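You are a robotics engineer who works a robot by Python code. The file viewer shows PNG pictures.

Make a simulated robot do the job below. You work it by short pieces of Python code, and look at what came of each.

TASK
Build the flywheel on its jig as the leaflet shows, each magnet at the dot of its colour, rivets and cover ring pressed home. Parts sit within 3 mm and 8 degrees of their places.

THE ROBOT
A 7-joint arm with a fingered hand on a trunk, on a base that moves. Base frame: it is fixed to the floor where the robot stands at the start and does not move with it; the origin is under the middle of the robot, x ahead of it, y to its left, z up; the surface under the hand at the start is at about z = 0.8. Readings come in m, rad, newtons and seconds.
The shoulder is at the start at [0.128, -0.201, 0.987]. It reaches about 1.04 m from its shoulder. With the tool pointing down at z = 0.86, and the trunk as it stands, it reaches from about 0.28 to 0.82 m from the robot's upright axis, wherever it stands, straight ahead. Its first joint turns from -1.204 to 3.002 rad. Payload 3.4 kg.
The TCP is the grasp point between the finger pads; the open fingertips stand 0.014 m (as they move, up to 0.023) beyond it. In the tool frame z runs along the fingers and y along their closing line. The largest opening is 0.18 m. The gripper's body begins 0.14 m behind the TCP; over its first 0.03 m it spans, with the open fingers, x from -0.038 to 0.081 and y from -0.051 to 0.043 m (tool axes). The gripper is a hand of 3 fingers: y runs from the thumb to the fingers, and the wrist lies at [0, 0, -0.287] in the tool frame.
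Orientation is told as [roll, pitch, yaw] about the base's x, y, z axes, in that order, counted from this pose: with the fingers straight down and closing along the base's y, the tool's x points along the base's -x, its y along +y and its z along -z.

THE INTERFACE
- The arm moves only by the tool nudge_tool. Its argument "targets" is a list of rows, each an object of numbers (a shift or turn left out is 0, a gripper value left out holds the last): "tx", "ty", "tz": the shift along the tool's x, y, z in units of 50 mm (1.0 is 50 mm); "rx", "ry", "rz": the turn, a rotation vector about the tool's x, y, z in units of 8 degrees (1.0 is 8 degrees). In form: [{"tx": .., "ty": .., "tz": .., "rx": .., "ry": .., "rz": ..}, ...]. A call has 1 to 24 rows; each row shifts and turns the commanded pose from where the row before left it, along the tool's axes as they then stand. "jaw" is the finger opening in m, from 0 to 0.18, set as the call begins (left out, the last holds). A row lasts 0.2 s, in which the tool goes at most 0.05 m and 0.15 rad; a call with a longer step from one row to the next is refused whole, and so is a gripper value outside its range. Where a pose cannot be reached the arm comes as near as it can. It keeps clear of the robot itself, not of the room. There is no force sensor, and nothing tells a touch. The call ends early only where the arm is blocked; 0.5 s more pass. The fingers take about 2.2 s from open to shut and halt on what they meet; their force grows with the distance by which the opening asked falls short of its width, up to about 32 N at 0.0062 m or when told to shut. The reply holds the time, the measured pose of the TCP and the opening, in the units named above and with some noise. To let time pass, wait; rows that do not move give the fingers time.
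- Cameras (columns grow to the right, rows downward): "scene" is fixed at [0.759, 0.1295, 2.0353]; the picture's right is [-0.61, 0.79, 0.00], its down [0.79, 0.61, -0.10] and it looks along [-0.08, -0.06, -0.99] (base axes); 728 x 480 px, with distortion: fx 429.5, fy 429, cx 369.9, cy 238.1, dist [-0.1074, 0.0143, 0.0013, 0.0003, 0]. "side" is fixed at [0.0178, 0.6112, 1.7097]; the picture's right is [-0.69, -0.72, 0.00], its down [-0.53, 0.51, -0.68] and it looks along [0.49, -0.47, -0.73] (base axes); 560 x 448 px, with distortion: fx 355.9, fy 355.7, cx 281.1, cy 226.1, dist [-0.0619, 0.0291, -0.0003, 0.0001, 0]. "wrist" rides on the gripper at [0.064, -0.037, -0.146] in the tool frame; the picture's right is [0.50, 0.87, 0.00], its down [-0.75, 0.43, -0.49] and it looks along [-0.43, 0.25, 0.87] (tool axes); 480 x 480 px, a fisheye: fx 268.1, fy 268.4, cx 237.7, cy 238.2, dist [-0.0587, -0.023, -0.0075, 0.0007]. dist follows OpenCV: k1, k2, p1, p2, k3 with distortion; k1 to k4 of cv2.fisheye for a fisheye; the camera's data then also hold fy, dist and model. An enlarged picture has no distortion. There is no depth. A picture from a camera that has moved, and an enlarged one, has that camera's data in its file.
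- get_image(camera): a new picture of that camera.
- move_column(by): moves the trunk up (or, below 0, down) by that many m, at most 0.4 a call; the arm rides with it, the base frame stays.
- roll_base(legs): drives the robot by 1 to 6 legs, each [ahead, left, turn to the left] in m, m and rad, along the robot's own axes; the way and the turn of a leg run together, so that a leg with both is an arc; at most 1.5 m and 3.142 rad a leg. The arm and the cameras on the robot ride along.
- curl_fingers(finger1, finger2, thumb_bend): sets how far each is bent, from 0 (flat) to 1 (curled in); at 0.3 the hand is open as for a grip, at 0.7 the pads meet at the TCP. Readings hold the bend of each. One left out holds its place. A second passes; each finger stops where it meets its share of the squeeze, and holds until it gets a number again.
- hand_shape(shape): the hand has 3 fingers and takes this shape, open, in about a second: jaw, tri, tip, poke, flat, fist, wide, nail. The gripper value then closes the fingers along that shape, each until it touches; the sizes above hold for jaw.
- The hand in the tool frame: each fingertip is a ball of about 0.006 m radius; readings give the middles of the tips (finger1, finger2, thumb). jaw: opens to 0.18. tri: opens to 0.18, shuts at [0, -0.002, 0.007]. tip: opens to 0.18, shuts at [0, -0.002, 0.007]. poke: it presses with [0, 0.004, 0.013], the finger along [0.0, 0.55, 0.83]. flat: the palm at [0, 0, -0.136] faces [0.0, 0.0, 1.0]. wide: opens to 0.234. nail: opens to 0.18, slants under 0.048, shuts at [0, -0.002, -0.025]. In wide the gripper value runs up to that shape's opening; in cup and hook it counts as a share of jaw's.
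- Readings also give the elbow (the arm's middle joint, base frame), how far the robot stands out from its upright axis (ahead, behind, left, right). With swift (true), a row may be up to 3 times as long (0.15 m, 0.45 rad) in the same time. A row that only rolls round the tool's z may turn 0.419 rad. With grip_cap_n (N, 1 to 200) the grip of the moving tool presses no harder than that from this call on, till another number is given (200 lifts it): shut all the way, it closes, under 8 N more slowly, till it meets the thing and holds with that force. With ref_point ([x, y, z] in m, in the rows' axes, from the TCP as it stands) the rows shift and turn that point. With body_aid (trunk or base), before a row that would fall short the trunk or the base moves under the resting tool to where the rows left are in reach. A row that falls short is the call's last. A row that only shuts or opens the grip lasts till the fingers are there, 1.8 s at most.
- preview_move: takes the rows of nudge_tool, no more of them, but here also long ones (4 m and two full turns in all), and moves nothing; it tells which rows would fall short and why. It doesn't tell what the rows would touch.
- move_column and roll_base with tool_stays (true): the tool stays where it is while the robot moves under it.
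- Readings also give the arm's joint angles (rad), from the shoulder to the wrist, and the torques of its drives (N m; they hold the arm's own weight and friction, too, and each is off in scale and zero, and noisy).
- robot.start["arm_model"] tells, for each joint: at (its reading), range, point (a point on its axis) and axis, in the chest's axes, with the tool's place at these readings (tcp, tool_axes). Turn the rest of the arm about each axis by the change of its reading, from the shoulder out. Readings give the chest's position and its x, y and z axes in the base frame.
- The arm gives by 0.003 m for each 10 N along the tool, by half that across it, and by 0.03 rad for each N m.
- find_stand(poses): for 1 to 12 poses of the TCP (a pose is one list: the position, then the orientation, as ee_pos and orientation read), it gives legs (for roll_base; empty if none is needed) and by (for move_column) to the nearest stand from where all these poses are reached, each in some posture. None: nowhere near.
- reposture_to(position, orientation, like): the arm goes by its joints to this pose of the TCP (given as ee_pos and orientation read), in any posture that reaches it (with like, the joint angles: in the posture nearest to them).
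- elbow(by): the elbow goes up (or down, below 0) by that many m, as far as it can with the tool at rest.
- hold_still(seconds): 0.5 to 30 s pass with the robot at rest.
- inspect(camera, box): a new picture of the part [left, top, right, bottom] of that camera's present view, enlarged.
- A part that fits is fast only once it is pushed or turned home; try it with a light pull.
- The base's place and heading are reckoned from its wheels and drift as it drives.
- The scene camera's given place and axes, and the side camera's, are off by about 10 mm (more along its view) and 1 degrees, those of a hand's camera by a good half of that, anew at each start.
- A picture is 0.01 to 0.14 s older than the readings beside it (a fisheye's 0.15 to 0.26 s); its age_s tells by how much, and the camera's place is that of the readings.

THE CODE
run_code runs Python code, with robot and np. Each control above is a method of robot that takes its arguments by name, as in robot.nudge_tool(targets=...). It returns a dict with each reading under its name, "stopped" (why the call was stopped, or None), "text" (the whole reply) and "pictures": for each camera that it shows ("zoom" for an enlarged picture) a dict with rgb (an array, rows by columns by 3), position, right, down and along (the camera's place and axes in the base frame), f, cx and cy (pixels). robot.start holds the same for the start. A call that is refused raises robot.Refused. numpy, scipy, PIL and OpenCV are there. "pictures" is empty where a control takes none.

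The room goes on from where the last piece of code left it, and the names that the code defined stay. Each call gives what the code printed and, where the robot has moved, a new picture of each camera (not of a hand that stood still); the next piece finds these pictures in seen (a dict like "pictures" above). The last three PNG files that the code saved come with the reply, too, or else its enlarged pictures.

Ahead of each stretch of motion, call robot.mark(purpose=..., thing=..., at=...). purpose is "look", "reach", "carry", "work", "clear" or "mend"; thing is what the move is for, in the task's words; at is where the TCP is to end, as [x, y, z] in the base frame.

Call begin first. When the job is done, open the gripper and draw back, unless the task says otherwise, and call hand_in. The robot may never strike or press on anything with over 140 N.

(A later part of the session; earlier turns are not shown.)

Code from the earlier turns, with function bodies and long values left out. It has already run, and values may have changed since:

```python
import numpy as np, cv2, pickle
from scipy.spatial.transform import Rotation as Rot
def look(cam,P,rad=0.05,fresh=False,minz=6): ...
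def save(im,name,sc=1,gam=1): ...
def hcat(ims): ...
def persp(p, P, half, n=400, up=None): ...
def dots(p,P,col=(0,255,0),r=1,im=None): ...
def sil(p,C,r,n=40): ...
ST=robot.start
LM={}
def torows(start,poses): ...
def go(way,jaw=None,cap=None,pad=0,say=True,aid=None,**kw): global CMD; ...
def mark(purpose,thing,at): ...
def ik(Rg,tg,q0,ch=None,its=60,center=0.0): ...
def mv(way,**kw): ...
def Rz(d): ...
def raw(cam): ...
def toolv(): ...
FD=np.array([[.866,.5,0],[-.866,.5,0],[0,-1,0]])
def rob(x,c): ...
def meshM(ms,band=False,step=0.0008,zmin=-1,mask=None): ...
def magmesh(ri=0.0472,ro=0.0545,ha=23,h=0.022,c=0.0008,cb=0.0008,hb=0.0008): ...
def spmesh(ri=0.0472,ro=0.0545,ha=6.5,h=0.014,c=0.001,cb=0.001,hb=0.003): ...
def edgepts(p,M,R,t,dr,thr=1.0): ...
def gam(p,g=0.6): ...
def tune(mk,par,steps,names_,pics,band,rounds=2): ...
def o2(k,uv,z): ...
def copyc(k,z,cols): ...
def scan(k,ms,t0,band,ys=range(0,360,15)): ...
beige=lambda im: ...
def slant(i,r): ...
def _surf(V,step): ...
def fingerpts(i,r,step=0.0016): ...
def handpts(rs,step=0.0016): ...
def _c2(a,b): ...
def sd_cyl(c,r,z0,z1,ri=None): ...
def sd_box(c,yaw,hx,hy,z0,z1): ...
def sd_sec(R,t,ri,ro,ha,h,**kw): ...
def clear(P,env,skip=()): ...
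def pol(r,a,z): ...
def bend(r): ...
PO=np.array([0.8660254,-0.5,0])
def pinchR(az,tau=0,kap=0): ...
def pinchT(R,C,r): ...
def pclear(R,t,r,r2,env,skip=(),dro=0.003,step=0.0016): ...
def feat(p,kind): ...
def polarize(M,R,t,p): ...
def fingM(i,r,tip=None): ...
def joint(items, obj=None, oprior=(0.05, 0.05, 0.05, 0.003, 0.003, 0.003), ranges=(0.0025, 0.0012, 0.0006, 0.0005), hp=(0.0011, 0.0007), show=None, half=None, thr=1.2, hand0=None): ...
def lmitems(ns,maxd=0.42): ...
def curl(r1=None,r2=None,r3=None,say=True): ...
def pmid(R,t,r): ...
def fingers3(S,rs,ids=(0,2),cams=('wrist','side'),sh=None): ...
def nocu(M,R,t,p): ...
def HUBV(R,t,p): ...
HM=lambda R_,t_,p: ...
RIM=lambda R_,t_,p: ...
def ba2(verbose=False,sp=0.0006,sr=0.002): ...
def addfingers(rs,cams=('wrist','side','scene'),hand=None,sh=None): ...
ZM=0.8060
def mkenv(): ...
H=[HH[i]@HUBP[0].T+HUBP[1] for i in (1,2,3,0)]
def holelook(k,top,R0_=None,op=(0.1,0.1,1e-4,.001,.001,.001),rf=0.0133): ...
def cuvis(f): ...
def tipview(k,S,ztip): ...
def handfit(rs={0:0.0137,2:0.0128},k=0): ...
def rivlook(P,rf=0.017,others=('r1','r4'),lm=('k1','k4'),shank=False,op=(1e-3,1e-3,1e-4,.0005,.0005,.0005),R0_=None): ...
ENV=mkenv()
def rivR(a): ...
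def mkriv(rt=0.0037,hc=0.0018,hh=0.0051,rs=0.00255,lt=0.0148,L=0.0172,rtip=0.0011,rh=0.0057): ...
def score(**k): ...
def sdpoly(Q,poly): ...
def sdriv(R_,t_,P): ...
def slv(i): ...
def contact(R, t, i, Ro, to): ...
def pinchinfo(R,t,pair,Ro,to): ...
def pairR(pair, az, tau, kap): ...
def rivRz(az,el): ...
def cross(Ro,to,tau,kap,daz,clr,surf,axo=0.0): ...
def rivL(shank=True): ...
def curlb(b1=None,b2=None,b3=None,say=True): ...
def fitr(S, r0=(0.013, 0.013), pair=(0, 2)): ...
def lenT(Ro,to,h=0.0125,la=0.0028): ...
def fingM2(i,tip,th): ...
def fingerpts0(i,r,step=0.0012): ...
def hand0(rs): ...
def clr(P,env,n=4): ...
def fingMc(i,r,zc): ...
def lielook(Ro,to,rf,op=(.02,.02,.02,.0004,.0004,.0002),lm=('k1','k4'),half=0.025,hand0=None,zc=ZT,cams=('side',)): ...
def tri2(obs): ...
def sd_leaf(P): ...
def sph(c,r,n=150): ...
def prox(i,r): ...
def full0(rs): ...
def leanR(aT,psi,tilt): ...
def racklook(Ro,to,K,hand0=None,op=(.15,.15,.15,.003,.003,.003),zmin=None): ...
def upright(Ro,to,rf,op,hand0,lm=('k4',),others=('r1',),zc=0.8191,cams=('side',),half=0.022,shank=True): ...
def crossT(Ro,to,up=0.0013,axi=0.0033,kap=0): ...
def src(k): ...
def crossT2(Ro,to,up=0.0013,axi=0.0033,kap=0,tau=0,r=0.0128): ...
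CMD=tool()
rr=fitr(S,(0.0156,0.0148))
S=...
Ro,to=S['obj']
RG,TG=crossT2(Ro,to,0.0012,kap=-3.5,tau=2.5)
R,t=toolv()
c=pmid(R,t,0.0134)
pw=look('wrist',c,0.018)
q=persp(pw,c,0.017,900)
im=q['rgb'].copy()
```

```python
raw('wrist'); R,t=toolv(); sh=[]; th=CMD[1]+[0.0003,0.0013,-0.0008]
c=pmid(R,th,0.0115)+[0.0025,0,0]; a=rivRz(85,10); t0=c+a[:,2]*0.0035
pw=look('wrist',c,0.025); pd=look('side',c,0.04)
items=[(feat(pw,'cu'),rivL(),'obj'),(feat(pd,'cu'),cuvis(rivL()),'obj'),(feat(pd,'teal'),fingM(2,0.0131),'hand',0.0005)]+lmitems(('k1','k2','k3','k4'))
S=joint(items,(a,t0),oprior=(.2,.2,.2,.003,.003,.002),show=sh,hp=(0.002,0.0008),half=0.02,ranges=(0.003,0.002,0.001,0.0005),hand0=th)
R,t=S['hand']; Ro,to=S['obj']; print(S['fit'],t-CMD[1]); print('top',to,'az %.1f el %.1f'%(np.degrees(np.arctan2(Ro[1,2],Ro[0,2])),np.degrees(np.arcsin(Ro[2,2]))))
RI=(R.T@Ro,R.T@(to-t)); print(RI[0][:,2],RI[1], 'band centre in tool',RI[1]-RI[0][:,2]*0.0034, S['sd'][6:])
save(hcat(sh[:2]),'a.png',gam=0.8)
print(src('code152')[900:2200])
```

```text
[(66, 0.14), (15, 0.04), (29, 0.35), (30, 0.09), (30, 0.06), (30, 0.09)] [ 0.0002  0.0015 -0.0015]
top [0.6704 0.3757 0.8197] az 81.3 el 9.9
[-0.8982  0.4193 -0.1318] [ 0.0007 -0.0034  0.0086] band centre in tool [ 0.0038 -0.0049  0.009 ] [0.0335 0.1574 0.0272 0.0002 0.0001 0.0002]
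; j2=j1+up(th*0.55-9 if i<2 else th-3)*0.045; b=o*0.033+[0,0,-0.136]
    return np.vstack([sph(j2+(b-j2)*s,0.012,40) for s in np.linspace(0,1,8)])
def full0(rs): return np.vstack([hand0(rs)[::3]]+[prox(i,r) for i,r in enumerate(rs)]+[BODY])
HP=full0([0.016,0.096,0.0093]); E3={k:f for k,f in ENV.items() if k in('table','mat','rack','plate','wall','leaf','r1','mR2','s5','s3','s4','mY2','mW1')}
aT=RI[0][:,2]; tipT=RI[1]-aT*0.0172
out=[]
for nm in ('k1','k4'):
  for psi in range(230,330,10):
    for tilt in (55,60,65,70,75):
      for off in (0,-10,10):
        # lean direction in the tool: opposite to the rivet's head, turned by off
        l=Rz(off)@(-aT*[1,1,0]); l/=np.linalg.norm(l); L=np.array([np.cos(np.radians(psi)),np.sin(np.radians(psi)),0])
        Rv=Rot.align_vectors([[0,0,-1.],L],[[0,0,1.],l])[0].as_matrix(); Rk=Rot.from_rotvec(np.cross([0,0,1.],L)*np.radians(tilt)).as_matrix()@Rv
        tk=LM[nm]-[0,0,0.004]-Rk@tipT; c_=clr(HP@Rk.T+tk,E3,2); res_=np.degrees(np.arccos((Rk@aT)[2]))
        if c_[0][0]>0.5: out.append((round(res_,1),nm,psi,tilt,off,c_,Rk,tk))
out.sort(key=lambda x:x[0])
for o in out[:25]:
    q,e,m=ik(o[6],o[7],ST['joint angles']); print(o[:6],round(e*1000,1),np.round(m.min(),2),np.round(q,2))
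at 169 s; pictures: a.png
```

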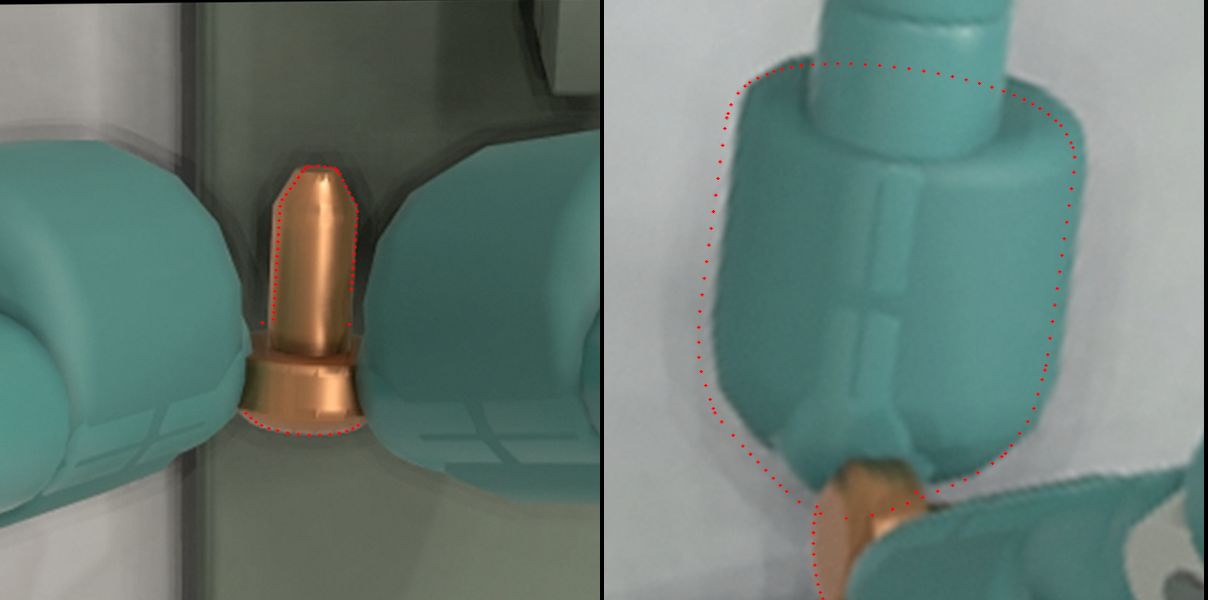

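```python
HP=full0([0.0095,0.096,0.0135]); E3={k:f for k,f in ENV.items() if k in('table','mat','rack','plate','wall','leaf','r1','mR2','s5','s3','s4','mY2','mW1')}
aT=RI[0][:,2]; tipT=RI[1]-aT*0.0172
out=[]
for nm in ('k1','k3'):
  for psi in range(240,310,6):
    for tilt in (58,62,66,70):
      for off in (0,-8,8,-16,16):
        l=Rz(off)@(-aT*[1,1,0]); l/=np.linalg.norm(l); L=np.array([np.cos(np.radians(psi)),np.sin(np.radians(psi)),0])
        Rv=Rot.align_vectors([[0,0,-1.],L],[[0,0,1.],l])[0].as_matrix(); Rk=Rot.from_rotvec(np.cross([0,0,1.],L)*np.radians(tilt)).as_matrix()@Rv
        tk=LM[nm]-[0,0,0.004]-Rk@tipT; c_=clr(HP@Rk.T+tk,E3,2); res_=np.degrees(np.arccos((Rk@aT)[2]))
        if c_[0][0]>0.5: out.append((round(res_,1),nm,psi,tilt,off,c_,Rk,tk))
out.sort(key=lambda x:x[0])
for o in out[:22]:
    q,e,m=ik(o[6],o[7],ST['joint angles']); print(o[:6],round(e*1000,1),np.round(m.min(),2))
for tilt in (62,65,68):
    Rk=leanR(aT,277,tilt); print(tilt,clr(HP@Rk.T+LM['k1']-[0,0,0.004]-Rk@tipT,E3,3))
```

```text
(np.float64(16.4), 'k1', 240, 66, 0, [(0.9, 'mat'), (2.0, 'r1')]) 0.0 0.18
(np.float64(16.4), 'k1', 246, 66, 0, [(0.9, 'mat'), (3.8, 'rack')]) 0.0 0.44
(np.float64(16.4), 'k1', 252, 66, 0, [(0.7, 'rack'), (0.9, 'mat')]) 0.0 0.74
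(np.float64(16.4), 'k1', 276, 66, 0, [(1.7, 'mat'), (3.5, 'rack')]) 0.0 0.79
(np.float64(16.4), 'k1', 282, 66, 0, [(3.1, 'rack'), (6.6, 'table')]) 0.0 0.74
(np.float64(16.4), 'k1', 288, 66, 0, [(1.4, 'rack'), (6.6, 'table')]) 0.0 0.68
(np.float64(16.4), 'k3', 276, 66, 0, [(1.7, 'mat'), (3.3, 'mR2')]) 0.0 0.89
(np.float64(16.4), 'k3', 282, 66, 0, [(3.2, 'rack'), (5.6, 's5')]) 0.0 0.84
(np.float64(16.4), 'k3', 288, 66, 0, [(1.5, 'rack'), (6.7, 'table')]) 0.0 0.79
(np.float64(18.1), 'k1', 240, 66, -8, [(0.8, 'mat'), (1.9, 'r1')]) 0.0 0.08
(np.float64(18.1), 'k1', 240, 66, 8, [(1.8, 'mat'), (2.2, 'rack')]) 0.0 0.18
(np.float64(18.1), 'k1', 246, 66, -8, [(0.8, 'mat'), (2.6, 'rack')]) 0.0 0.35
(np.float64(18.1), 'k1', 246, 66, 8, [(1.4, 'mR2'), (1.8, 'mat')]) 0.0 0.41
(np.float64(18.1), 'k1', 252, 66, -8, [(0.8, 'mat'), (2.4, 's5')]) 0.0 0.75
(np.float64(18.1), 'k1', 276, 66, -8, [(0.8, 'mat'), (0.9, 'rack')]) 0.0 0.78
(np.float64(18.1), 'k1', 276, 66, 8, [(1.8, 'rack'), (4.8, 'mat')]) 0.0 0.79
(np.float64(18.1), 'k1', 282, 66, -8, [(2.6, 'rack'), (4.3, 'mat')]) 0.0 0.73
(np.float64(18.1), 'k1', 282, 66, 8, [(1.1, 'rack'), (7.5, 'table')]) 0.0 0.74
(np.float64(18.1), 'k1', 288, 66, -8, [(2.6, 'rack'), (4.2, 'leaf')]) 0.0 0.68
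(np.float64(18.1), 'k3', 264, 66, -8, [(0.6, 'mR2'), (0.9, 'mat')]) 0.0 0.84
(np.float64(18.1), 'k3', 270, 66, -8, [(0.9, 'mat'), (2.2, 'mR2')]) 0.0 0.92
(np.float64(18.1), 'k3', 276, 66, -8, [(0.9, 'mat'), (2.6, 'rack')]) 0.0 0.89
62 [(3.7, 'rack'), (13.2, 'mat'), (13.8, 'mR2')]
65 [(3.6, 'rack'), (4.6, 'mat'), (9.5, 'table')]
68 [(-3.1, 'mat'), (0.7, 'table'), (3.2, 'rack')]
at 169 s; pictures: none, as the robot has not moved
```

```python
K=LM['k1'].copy(); BP=np.array([0.0002,0.0010,0.0005]); BR=np.zeros(3)
tip0=t+R@tipT; RG=leanR(aT,279,65); way=[]
sl=Rot.from_matrix(RG@R.T).as_rotvec()
for s_,p_ in ((0.0,tip0+[0,0,0.010]),(0.2,tip0+[-0.006,-0.003,0.024]),(0.5,(tip0+K)/2*[1,1,0]+[0,0,0.841]),(0.8,K+[0.005,0.003,0.018]),(1.0,K+[0,0,0.008])):
    Rk=Rot.from_rotvec(sl*s_).as_matrix()@R; way.append((p_-Rk@tipT,Rk,0.8)); print(clr(HP@Rk.T+way[-1][0],E3,3))
r=robot.preview_move(targets=torows(CMD,[(w[1],w[0]-BP) for w in way])); print(r['text'])
assert 'every row' in r['text']
mark('mend','rivet',K+[0,0,-0.003]-RG@tipT)
mv(way,rnd=0.005,pad=3)
raw('wrist'); R,t=toolv(); c=t+R@(RI[1]-aT*0.01)
save(hcat([persp(look(k,c,0.035),c,0.028,650,up=[0,0,1] if k!='scene' else None) for k in ('wrist','side','scene')]),'b.png',gam=0.75)
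th=CMD[1]+BP
S=racklook(R@RI[0],th+R@RI[1],K,hand0=th)
```

```text
[(17.6, 'rack'), (18.6, 'mat'), (24.2, 'table')]
[(26.9, 'rack'), (35.2, 'mat'), (40.9, 'table')]
[(27.5, 'rack'), (39.0, 'mat'), (44.7, 'table')]
[(24.8, 'rack'), (37.8, 'mat'), (43.5, 'table')]
[(14.8, 'rack'), (17.7, 'mat'), (19.0, 'mR2')]
every row is in reach
fingertips at the last pose, as now bent (base frame): [[0.628, 0.332, 0.839], [0.619, 0.376, 0.932], [0.646, 0.337, 0.84]]
t=172.6 pos [0.6351 0.3296 0.8485] yaw 74.05 | err mm [-0.4 -0.3 -0. ] mrad [ 2.4 -2.5 -0.4] w 0.0039 stop None
   q [1.126, 0.358, -1.248, 1.41, -1.143, 0.855, 0.845] tips [[8.9, 3.4, 7.5], [-82.7, 47.8, 8.0], [0.4, -13.5, 7.5]] bend [0.69, 0.3, 0.67]
[(54, 0.08), (18, 0.08), (28, 0.03), (30, 0.04)] [ 1.4 -1.4  0.2  0.8  1.2  0.2]
top [0.6374 0.3402 0.843 ] axis [-0.028  0.289  0.957] tip-hole [-0.35  2.13  7.44] bias [ 0.0003  0.0007 -0.0001]
at 173 s; pictures: scene, wrist, side, b.png, a.png
```

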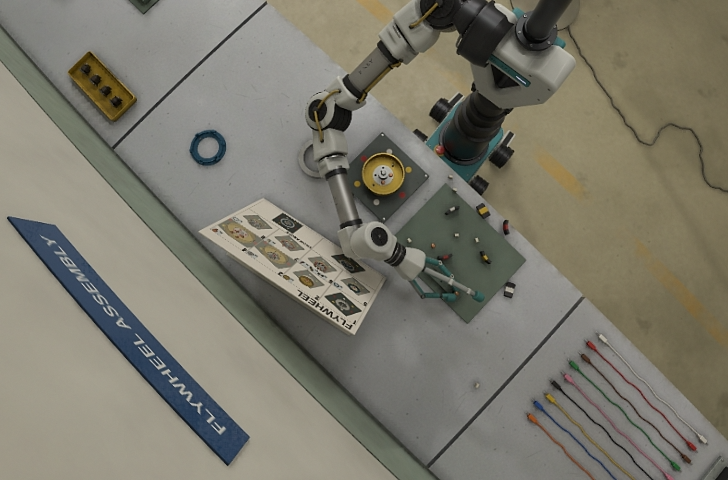

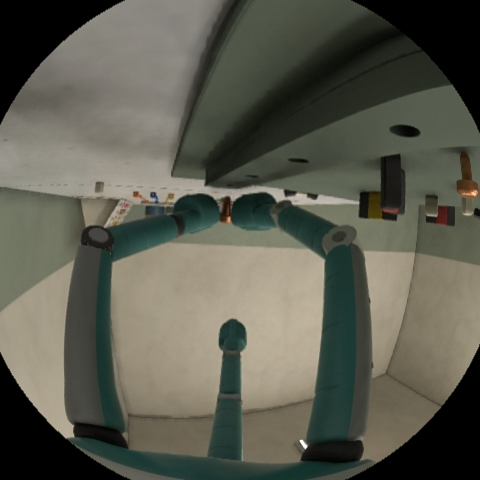

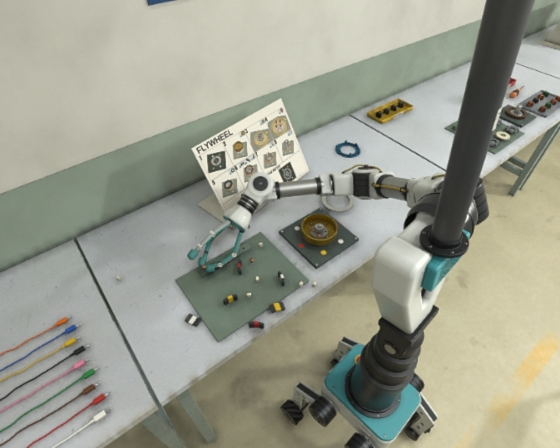

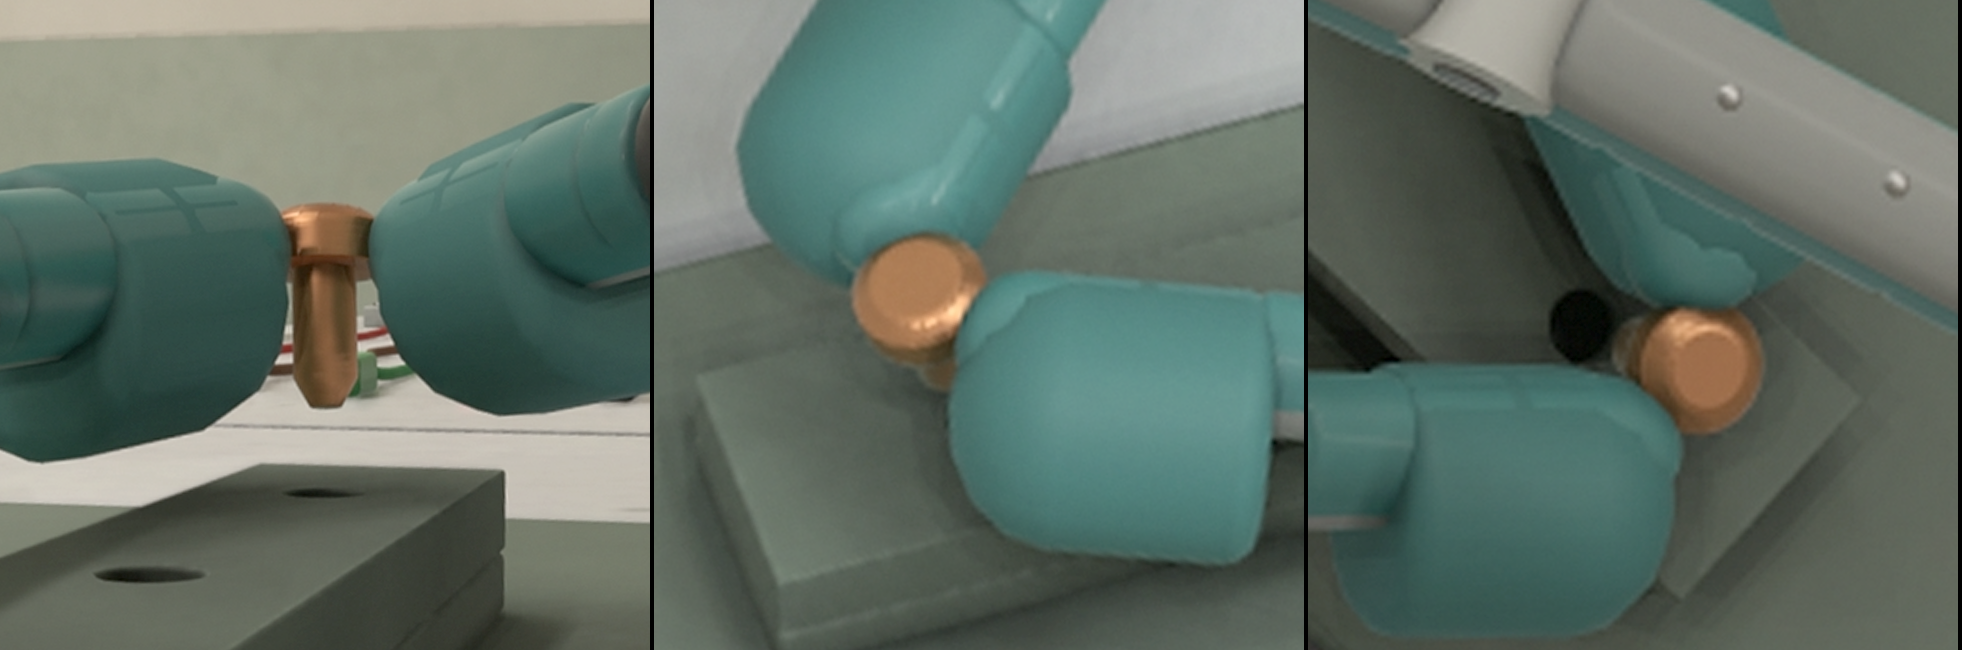

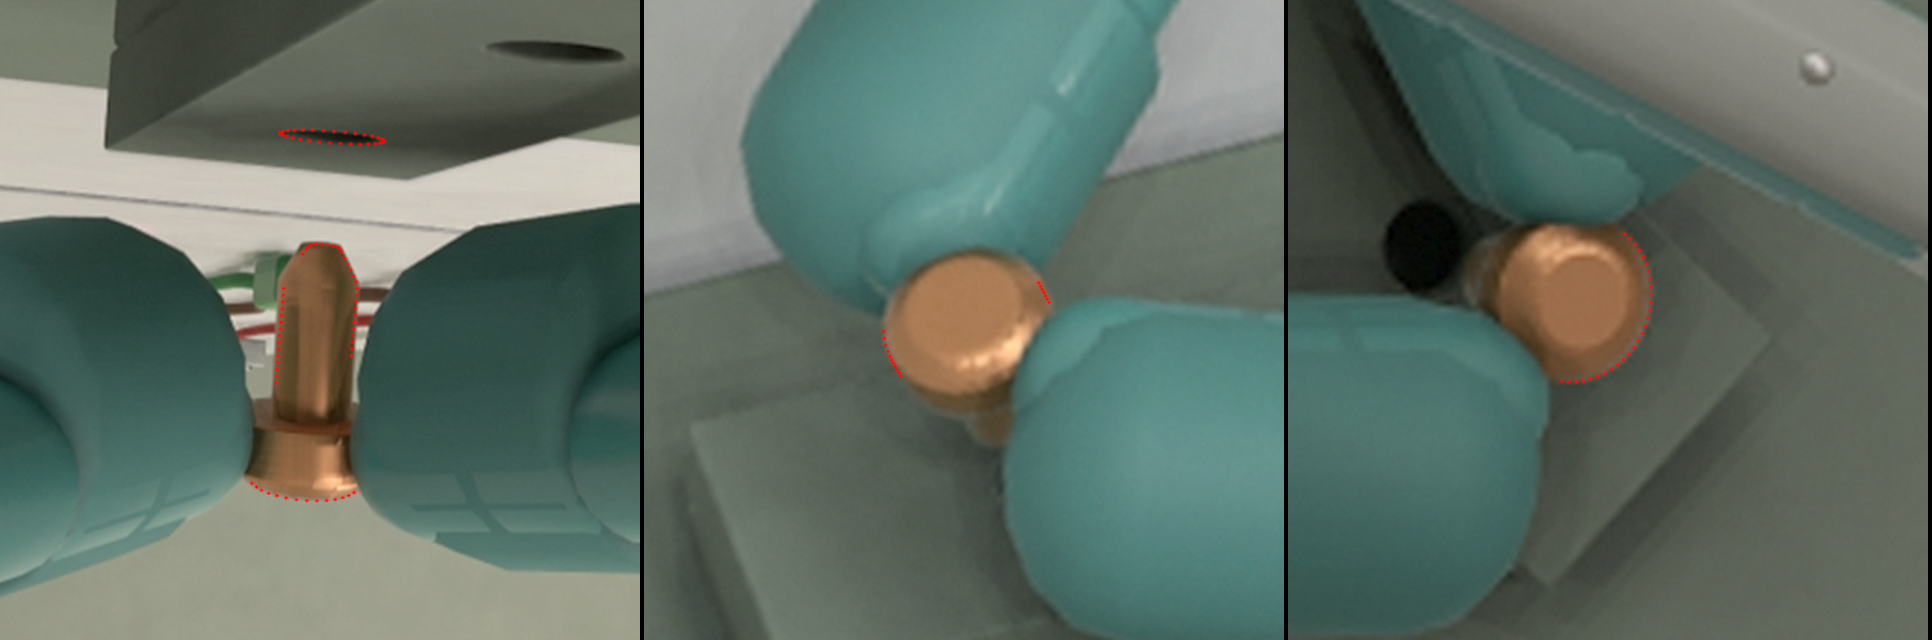

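```python
Ro,to=S['obj']; th=S['hand'][1]; d1=np.array([0.0003,-0.0021,-0.0064]); d=np.array([0.0004,-0.0033,-0.0124])
go([(CMD[1]+d1,CMD[0],0.2),(CMD[1]+d,CMD[0],0.12)],rnd=0.002,pad=3)
print(ST['joint torques'])
raw('wrist'); c=K+[0,0,0.006]
save(hcat([persp(look(k,c,0.03),c,0.022,650,up=[0,0,1] if k!='scene' else None) for k in ('wrist','side','scene')]),'b.png',gam=0.75)
```

```text
t=173.7 pos [0.6353 0.3261 0.8359] yaw 74.05 | err mm [-0.6 -0.5 -0.2] mrad [ 2.4 -2.5 -0.4] w 0.0039 stop None
   q [1.107, 0.36, -1.248, 1.398, -1.14, 0.855, 0.819] tips [[9.0, 2.8, 6.3], [-82.7, 47.8, 8.0], [0.4, -13.5, 7.5]] bend [0.69, 0.3, 0.67]
[23.08, -1.7, 8.4, 4.96, 0.84, -0.17, 0.14]
at 174 s; pictures: scene, wrist, side, b.png
```

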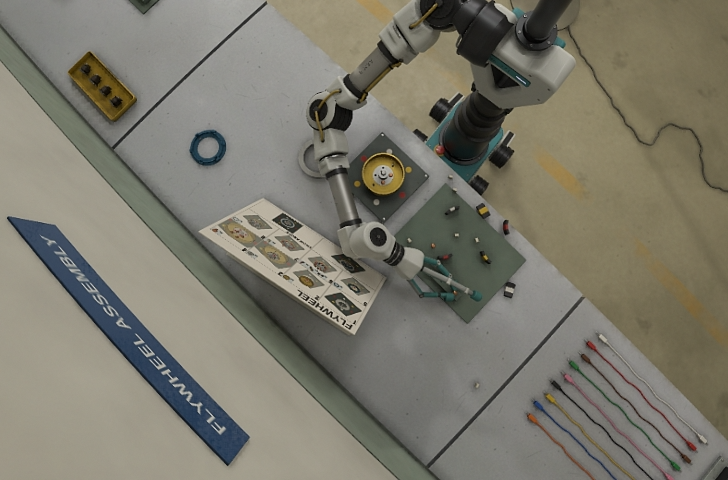

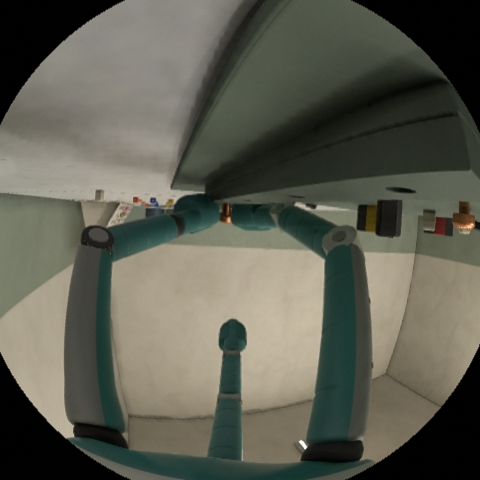

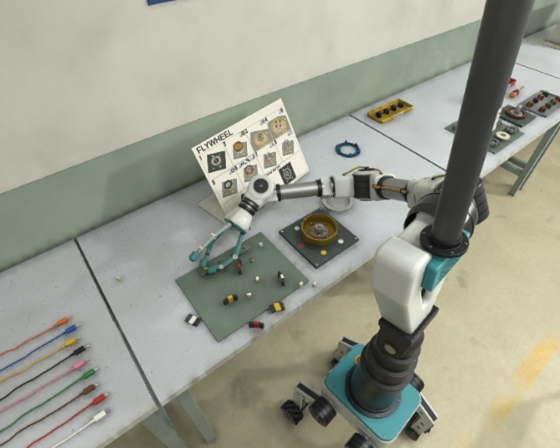

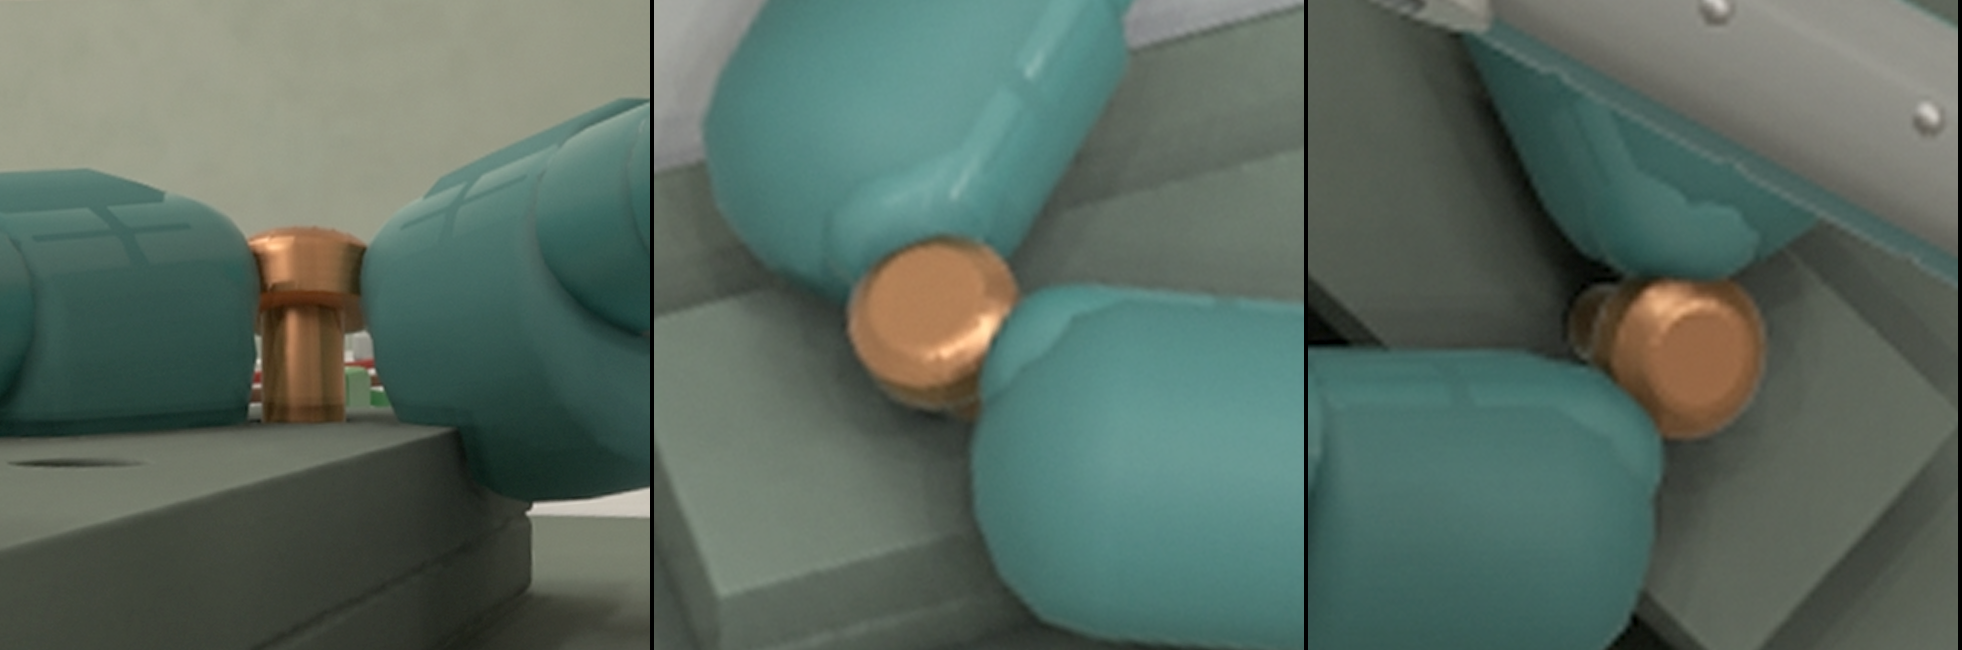

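```python
curlb(0.672,None,0.652)
raw('wrist'); c=K+[0,0,0.006]
save(hcat([persp(look(k,c,0.03),c,0.022,650,up=[0,0,1] if k!='scene' else None) for k in ('wrist','side','scene')]),'b.png',gam=0.75)
a=np.array([0.0,0.35,0.93]); a/=np.linalg.norm(a)
S=racklook(rivR(a),K+[0,-0.0016,-0.0068]+a*0.0172,K,hand0=CMD[1]+[0.0002,0.0006,-0.0002],zmin=K[2]+0.001)
Ro,to=S['obj']; print('lean az',np.degrees(np.arctan2(Ro[1,2],Ro[0,2])),'tilt',np.degrees(np.arccos(Ro[2,2])))
```

```text
t=175.2 pos [0.6352 0.3263 0.8361] yaw 74.05 | err mm [-0.7 -0.3 -0. ] mrad [ 2.4 -2.5 -0.4] w 0.0114 stop None
   q [1.107, 0.36, -1.248, 1.398, -1.14, 0.855, 0.819] tips [[11.9, 3.7, 6.5], [-82.7, 47.8, 8.0], [0.6, -18.7, 8.6]] bend [0.67, 0.3, 0.65]
[(61, 0.08), (31, 0.07), (46, 0.08), (30, 0.11)] [ 2.7  0.5 -0.2  1.5  1.1  0.3]
top [0.6375 0.3368 0.8287] axis [-0.097  0.381  0.92 ] tip-hole [ 0.99 -2.82 -6.19] bias [0.0005 0.0001 0.0005]
lean az 104.25353833855117 tilt 23.138850593059946
at 175 s; pictures: scene, wrist, side, b.png, a.png
```

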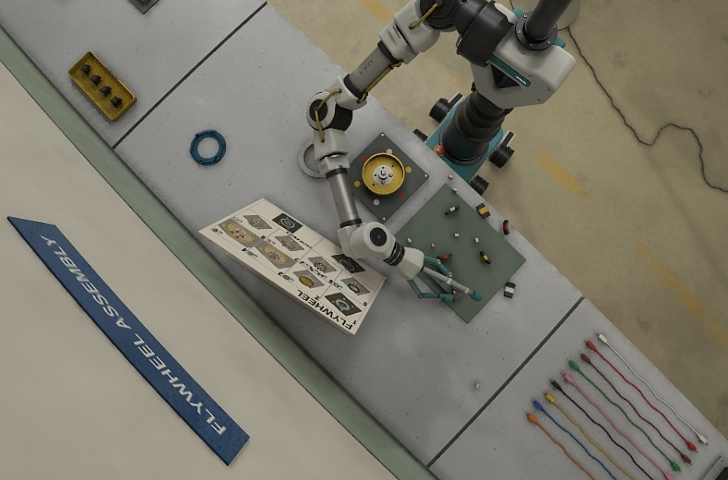

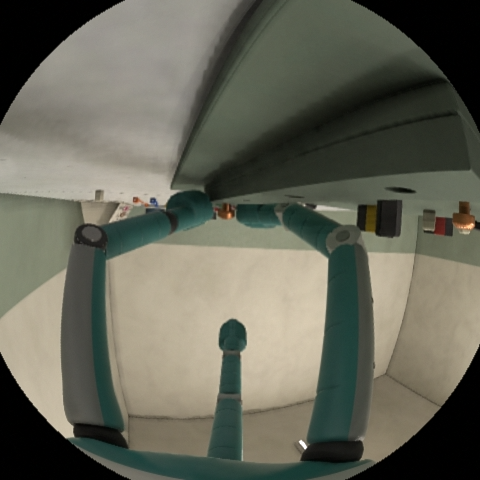

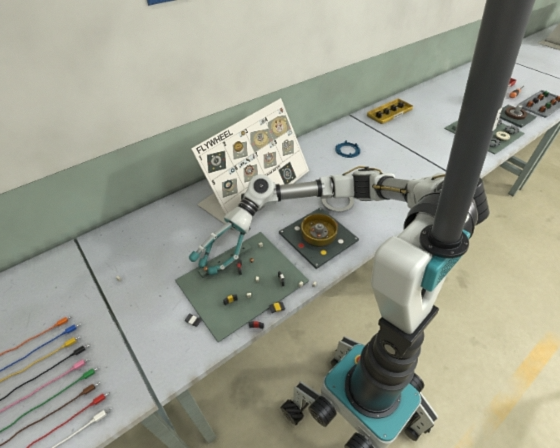

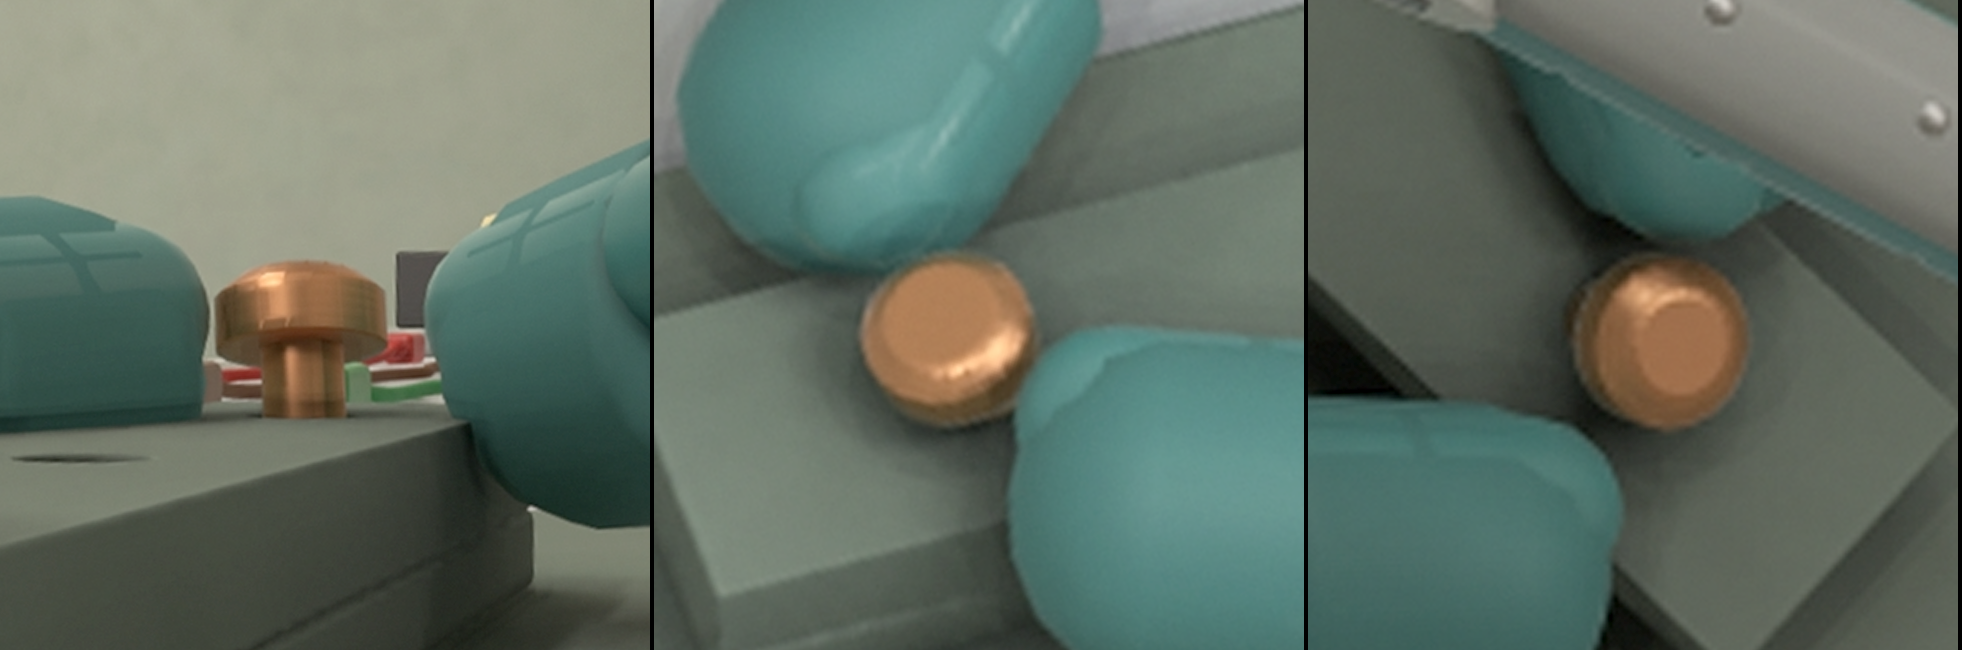

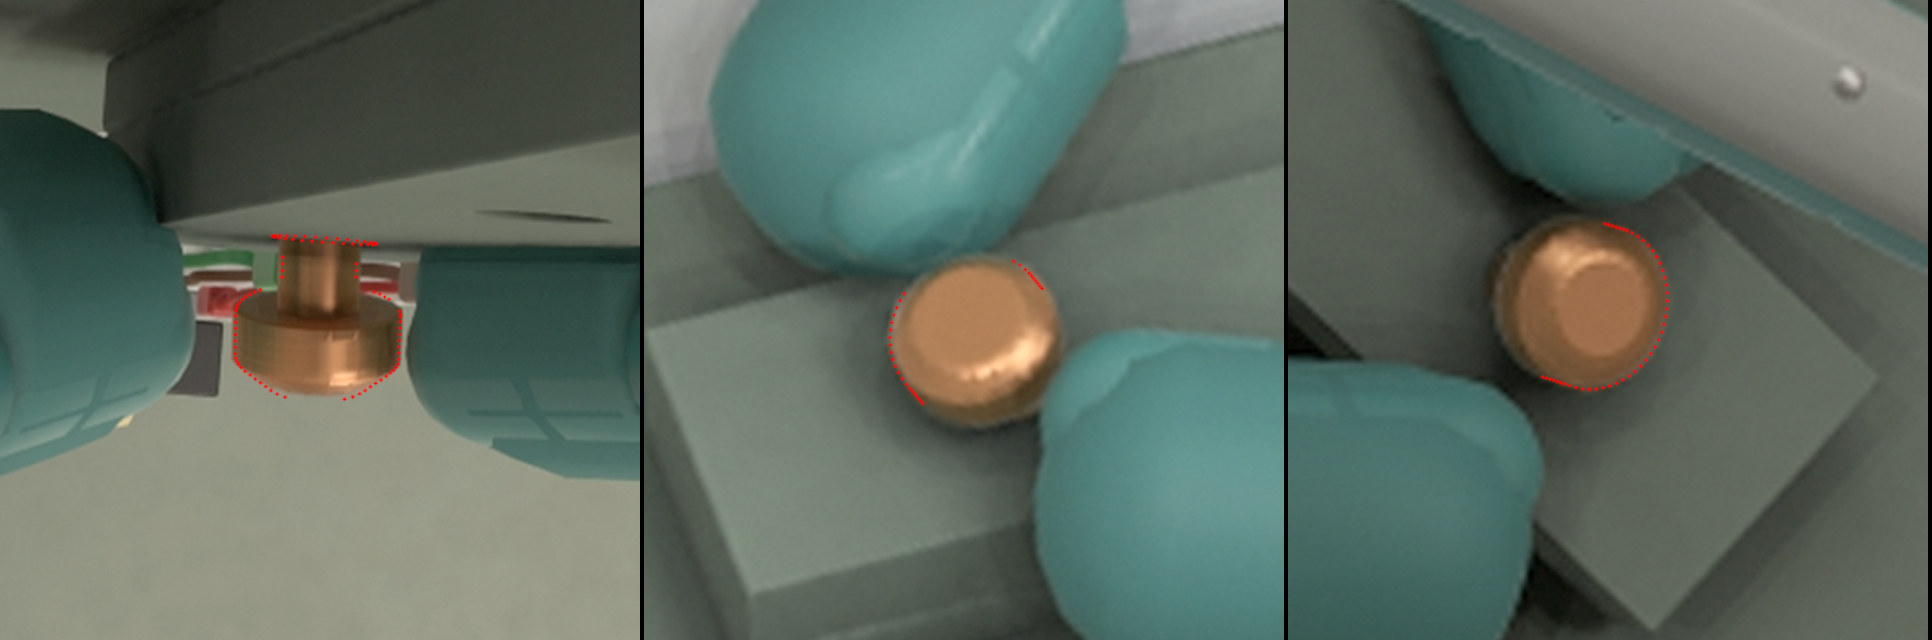

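```python
print(list(ENV.keys()))
Ro,to=S['obj']; ax=Ro[:,2]; laz=np.degrees(np.arctan2(ax[1],ax[0]))
E2=dict(ENV); E2['riv']=lambda P:sdriv(Ro,to,P)[0]
EH={k:f for k,f in ENV.items()}
for tau0 in (0,-4):
    RG=pinchR(laz+180,tau0,-2); C=to-ax*0.0033+np.array([0,-0.92,0.39])*0.0006; TG=pinchT(RG,C,0.0122)
    q,e,m=ik(RG,TG,ST['joint angles'],center=0.05)
    print('pick',tau0,clr(hand0([0.016,0.096,0.016])@RG.T+TG,E2,3),clr(hand0([0.0125,0.096,0.0125])@RG.T+TG,E2,3),e,m[1])
    aT_=RG.T@ax; topT=RG.T@(to-TG)
    for k,azs in ((3,(280,289,300,309)),(2,(219,229,239,250))):
        for az in azs:
            Rk=leanR(aT_,az,np.degrees(np.arccos(-aT_[2])))
            tk=H[k]+[0,0,0.0172-0.006]-Rk@topT
            print('  ',k,az,clr(full0([0.0145,0.096,0.0145])@Rk.T+tk,EH,3),np.round(Rk@aT_,2),round(ik(Rk,tk,ST['joint angles'],center=0.05)[2].min(),2))
```

```text
['table', 'mat', 'rack', 'plate', 'floor', 'wall', 'flange', 'boss', 'spindle', 'pin0', 'pin1', 'r1', 'mY2', 'mR2', 's4', 's3', 's5', 's1', 's2', 's6', 'mW1', 'mR1', 'mY1', 'mW2', 'h0', 'h1', 'leaf']
pick 0 [(0.4, 'rack'), (2.0, 'riv'), (13.5, 'mat')] [(-1.2, 'riv'), (0.5, 'rack'), (13.6, 'mat')] 3.151146327647448e-16 0.15985631900011268
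   3 280 [(0.1, 'boss'), (0.6, 'wall'), (1.3, 'flange')] [-0.  0.  1.] 0.43
   3 289 [(0.5, 'wall'), (1.2, 'flange'), (2.0, 'boss')] [-0.  0.  1.] 0.48
   3 300 [(-0.7, 'wall'), (1.0, 'flange'), (4.4, 'boss')] [-0.  0.  1.] 0.54
   3 309 [(-1.0, 'wall'), (1.0, 'flange'), (4.9, 'pin0')] [-0.  0.  1.] 0.53
   2 219 [(-1.0, 'wall'), (1.0, 'flange'), (2.4, 'pin1')] [0. 0. 1.] 0.02
   2 229 [(-1.3, 'wall'), (1.0, 'flange'), (3.4, 'pin1')] [0. 0. 1.] 0.06
   2 239 [(-1.5, 'wall'), (1.0, 'flange'), (3.5, 'boss')] [0. 0. 1.] 0.11
   2 250 [(-1.6, 'wall'), (1.0, 'flange'), (1.2, 'boss')] [0. 0. 1.] 0.17
pick -4 [(0.5, 'rack'), (2.0, 'riv'), (7.8, 'mat')] [(-1.2, 'riv'), (0.4, 'rack'), (7.8, 'mat')] 3.2425180868122273e-16 0.10100407738778905
   3 280 [(-0.1, 'boss'), (1.2, 'wall'), (1.5, 'flange')] [-0.  0.  1.] 0.42
   3 289 [(1.2, 'flange'), (1.8, 'boss'), (2.2, 'wall')] [-0.  0.  1.] 0.46
   3 300 [(1.1, 'flange'), (1.1, 'wall'), (4.2, 'boss')] [-0.  0.  1.] 0.51
   3 309 [(0.5, 'wall'), (1.1, 'flange'), (5.1, 'floor')] [-0.  0.  1.] 0.52
   2 219 [(0.4, 'wall'), (1.1, 'flange'), (2.7, 'pin1')] [0. 0. 1.] 0.07
   2 229 [(-0.8, 'wall'), (1.1, 'flange'), (3.5, 'pin1')] [0. 0. 1.] 0.1
   2 239 [(-1.3, 'wall'), (1.1, 'flange'), (3.7, 'boss')] [0. 0. 1.] 0.14
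   2 250 [(-1.4, 'wall'), (1.1, 'flange'), (1.5, 'boss')] [0. 0. 1.] 0.19
at 175 s; pictures: none, as the robot has not moved
```

```python
R,t=S['hand']; BP=np.array([0.0004,0.0010,-0.0005])
RG=pinchR(laz+180,-4,-2); CG=to-ax*0.0033+np.array([0,-0.92,0.39])*0.0006; TG=pinchT(RG,CG,0.0122)
mark('mend','rivet',TG)
sl=Rot.from_matrix(RG@R.T).as_rotvec(); pm=t+R@(PO*0.0061+[0,0,0.007]); way=[]; print(pm-CG, np.degrees(sl))
for s_,p_,sp in ((0.0,pm+[-0.0003,-0.0005,0.005],0.4),(0.15,pm+[-0.0005,0,0.009],0.9),(0.5,(pm+CG)/2+[0,0,0.010],1),(0.9,CG+[0,0,0.009],1),(1.0,CG+[0,0,0.007],0.6)):
    Rk=Rot.from_rotvec(sl*s_).as_matrix()@R; way.append((pinchT(Rk,p_,0.0122),Rk,sp)); print(clr(full0([0.0135,0.096,0.0187])@Rk.T+way[-1][0],E2,3))
r=robot.preview_move(targets=torows(CMD,[(w[1],w[0]-BP) for w in way])); print(r['text'])
```

```text
[-0.0015 -0.0044  0.0023] [-68.8376  -9.4239   1.031 ]
[(4.3, 'riv'), (6.4, 'rack'), (9.8, 'mR2')]
[(6.0, 'riv'), (10.7, 'rack'), (22.6, 'mR2')]
[(5.4, 'riv'), (11.1, 'rack'), (23.9, 'mat')]
[(3.7, 'riv'), (9.8, 'rack'), (22.4, 'mat')]
[(2.4, 'riv'), (8.1, 'rack'), (14.4, 'mat')]
every row is in reach
fingertips at the last pose, as now bent (base frame): [[0.628, 0.33, 0.835], [0.611, 0.433, 0.825], [0.654, 0.335, 0.832]]
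at 175 s; pictures: scene, wrist, side
```

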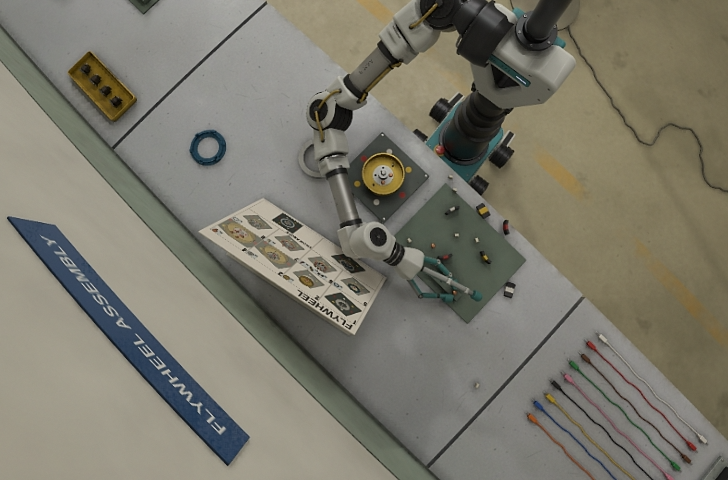

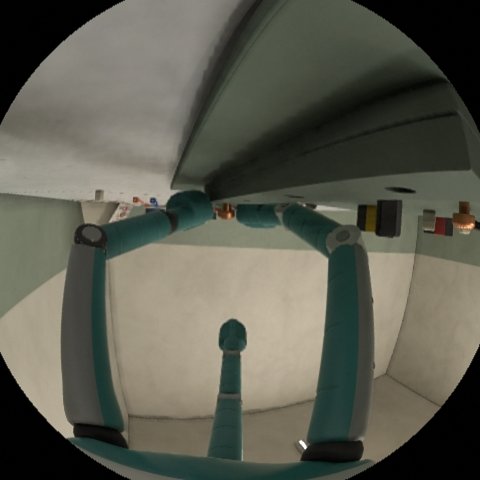

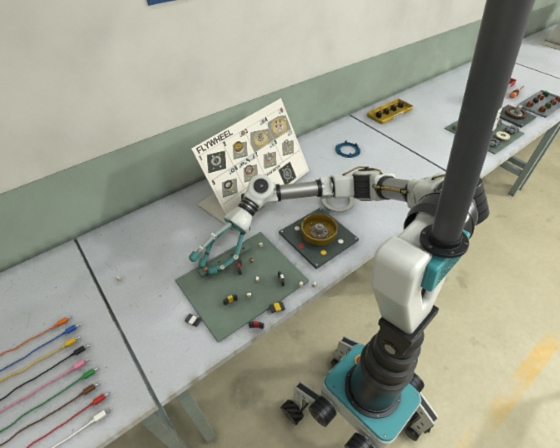

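```python
way[-2]=(way[-2][0]+[0,0,0.002],way[-2][1],1); way[-1]=(way[-1][0]+[0,0,0.002],way[-1][1],0.6)
mv(way,rnd=0.003)
curlb(0.657,None,0.660)
raw('wrist'); rr=fitr(dict(hand=toolv(),adj=None),(0.0158,0.0158)); print(rr)
S=upright(Ro,to,(rr[0][0]/1000,rr[1][0]/1000),(.06,.06,.06,.001,.001,.0005),CMD[1]+BP,lm=('k2','k3','k4'))
R,t=S['hand']; Ro,to=S['obj']; ax=Ro[:,2]
CG=to-ax*0.0033+np.array([0,-0.92,0.39])*0.0006; print((pinchT(R,CG,0.0122)-t)*1000)
```

```text
t=178.5 pos [0.6346 0.3414 0.8415] yaw 74.32 | err mm [-1.4  1.  -0.4] mrad [-0.2 -0.2  2.5] w 0.012 stop None
   q [1.789, -0.297, -1.719, 0.857, -1.422, 1.567, 1.417] tips [[12.4, 6.2, 7.6], [-82.7, 47.8, 8.0], [0.7, -17.9, 7.4]] bend [0.67, 0.3, 0.64]
t=179.4 pos [0.6346 0.341  0.8417] yaw 74.32 | err mm [-1.4  0.6 -0.2] mrad [-0.2 -0.2  2.5] w 0.0135 stop None
   q [1.789, -0.295, -1.719, 0.857, -1.422, 1.567, 1.415] tips [[14.7, 9.1, 7.3], [-82.7, 47.8, 8.0], [0.5, -15.7, 6.8]] bend [0.65, 0.3, 0.66]
[(np.float64(17.84), np.float64(0.11)), (np.float64(14.74), np.float64(0.36))]
[(53, 0.09), (46, 0.06), (94, 0.15), (85, 0.36), (31, 0.11), (30, 0.1), (30, 0.09), (30, 0.06)] [ 4.6  1.5  0.2  2.   1.4 -0.4]
top [0.6376 0.3367 0.8288] lean az 98 tilt 19.0 top - pinch mid [-0.47  1.94 -5.19] bias [ 0.0006  0.0015 -0.0014]
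[-0.3529 -0.5169 -8.0124]
at 179 s; pictures: scene, wrist, side, a.png
```

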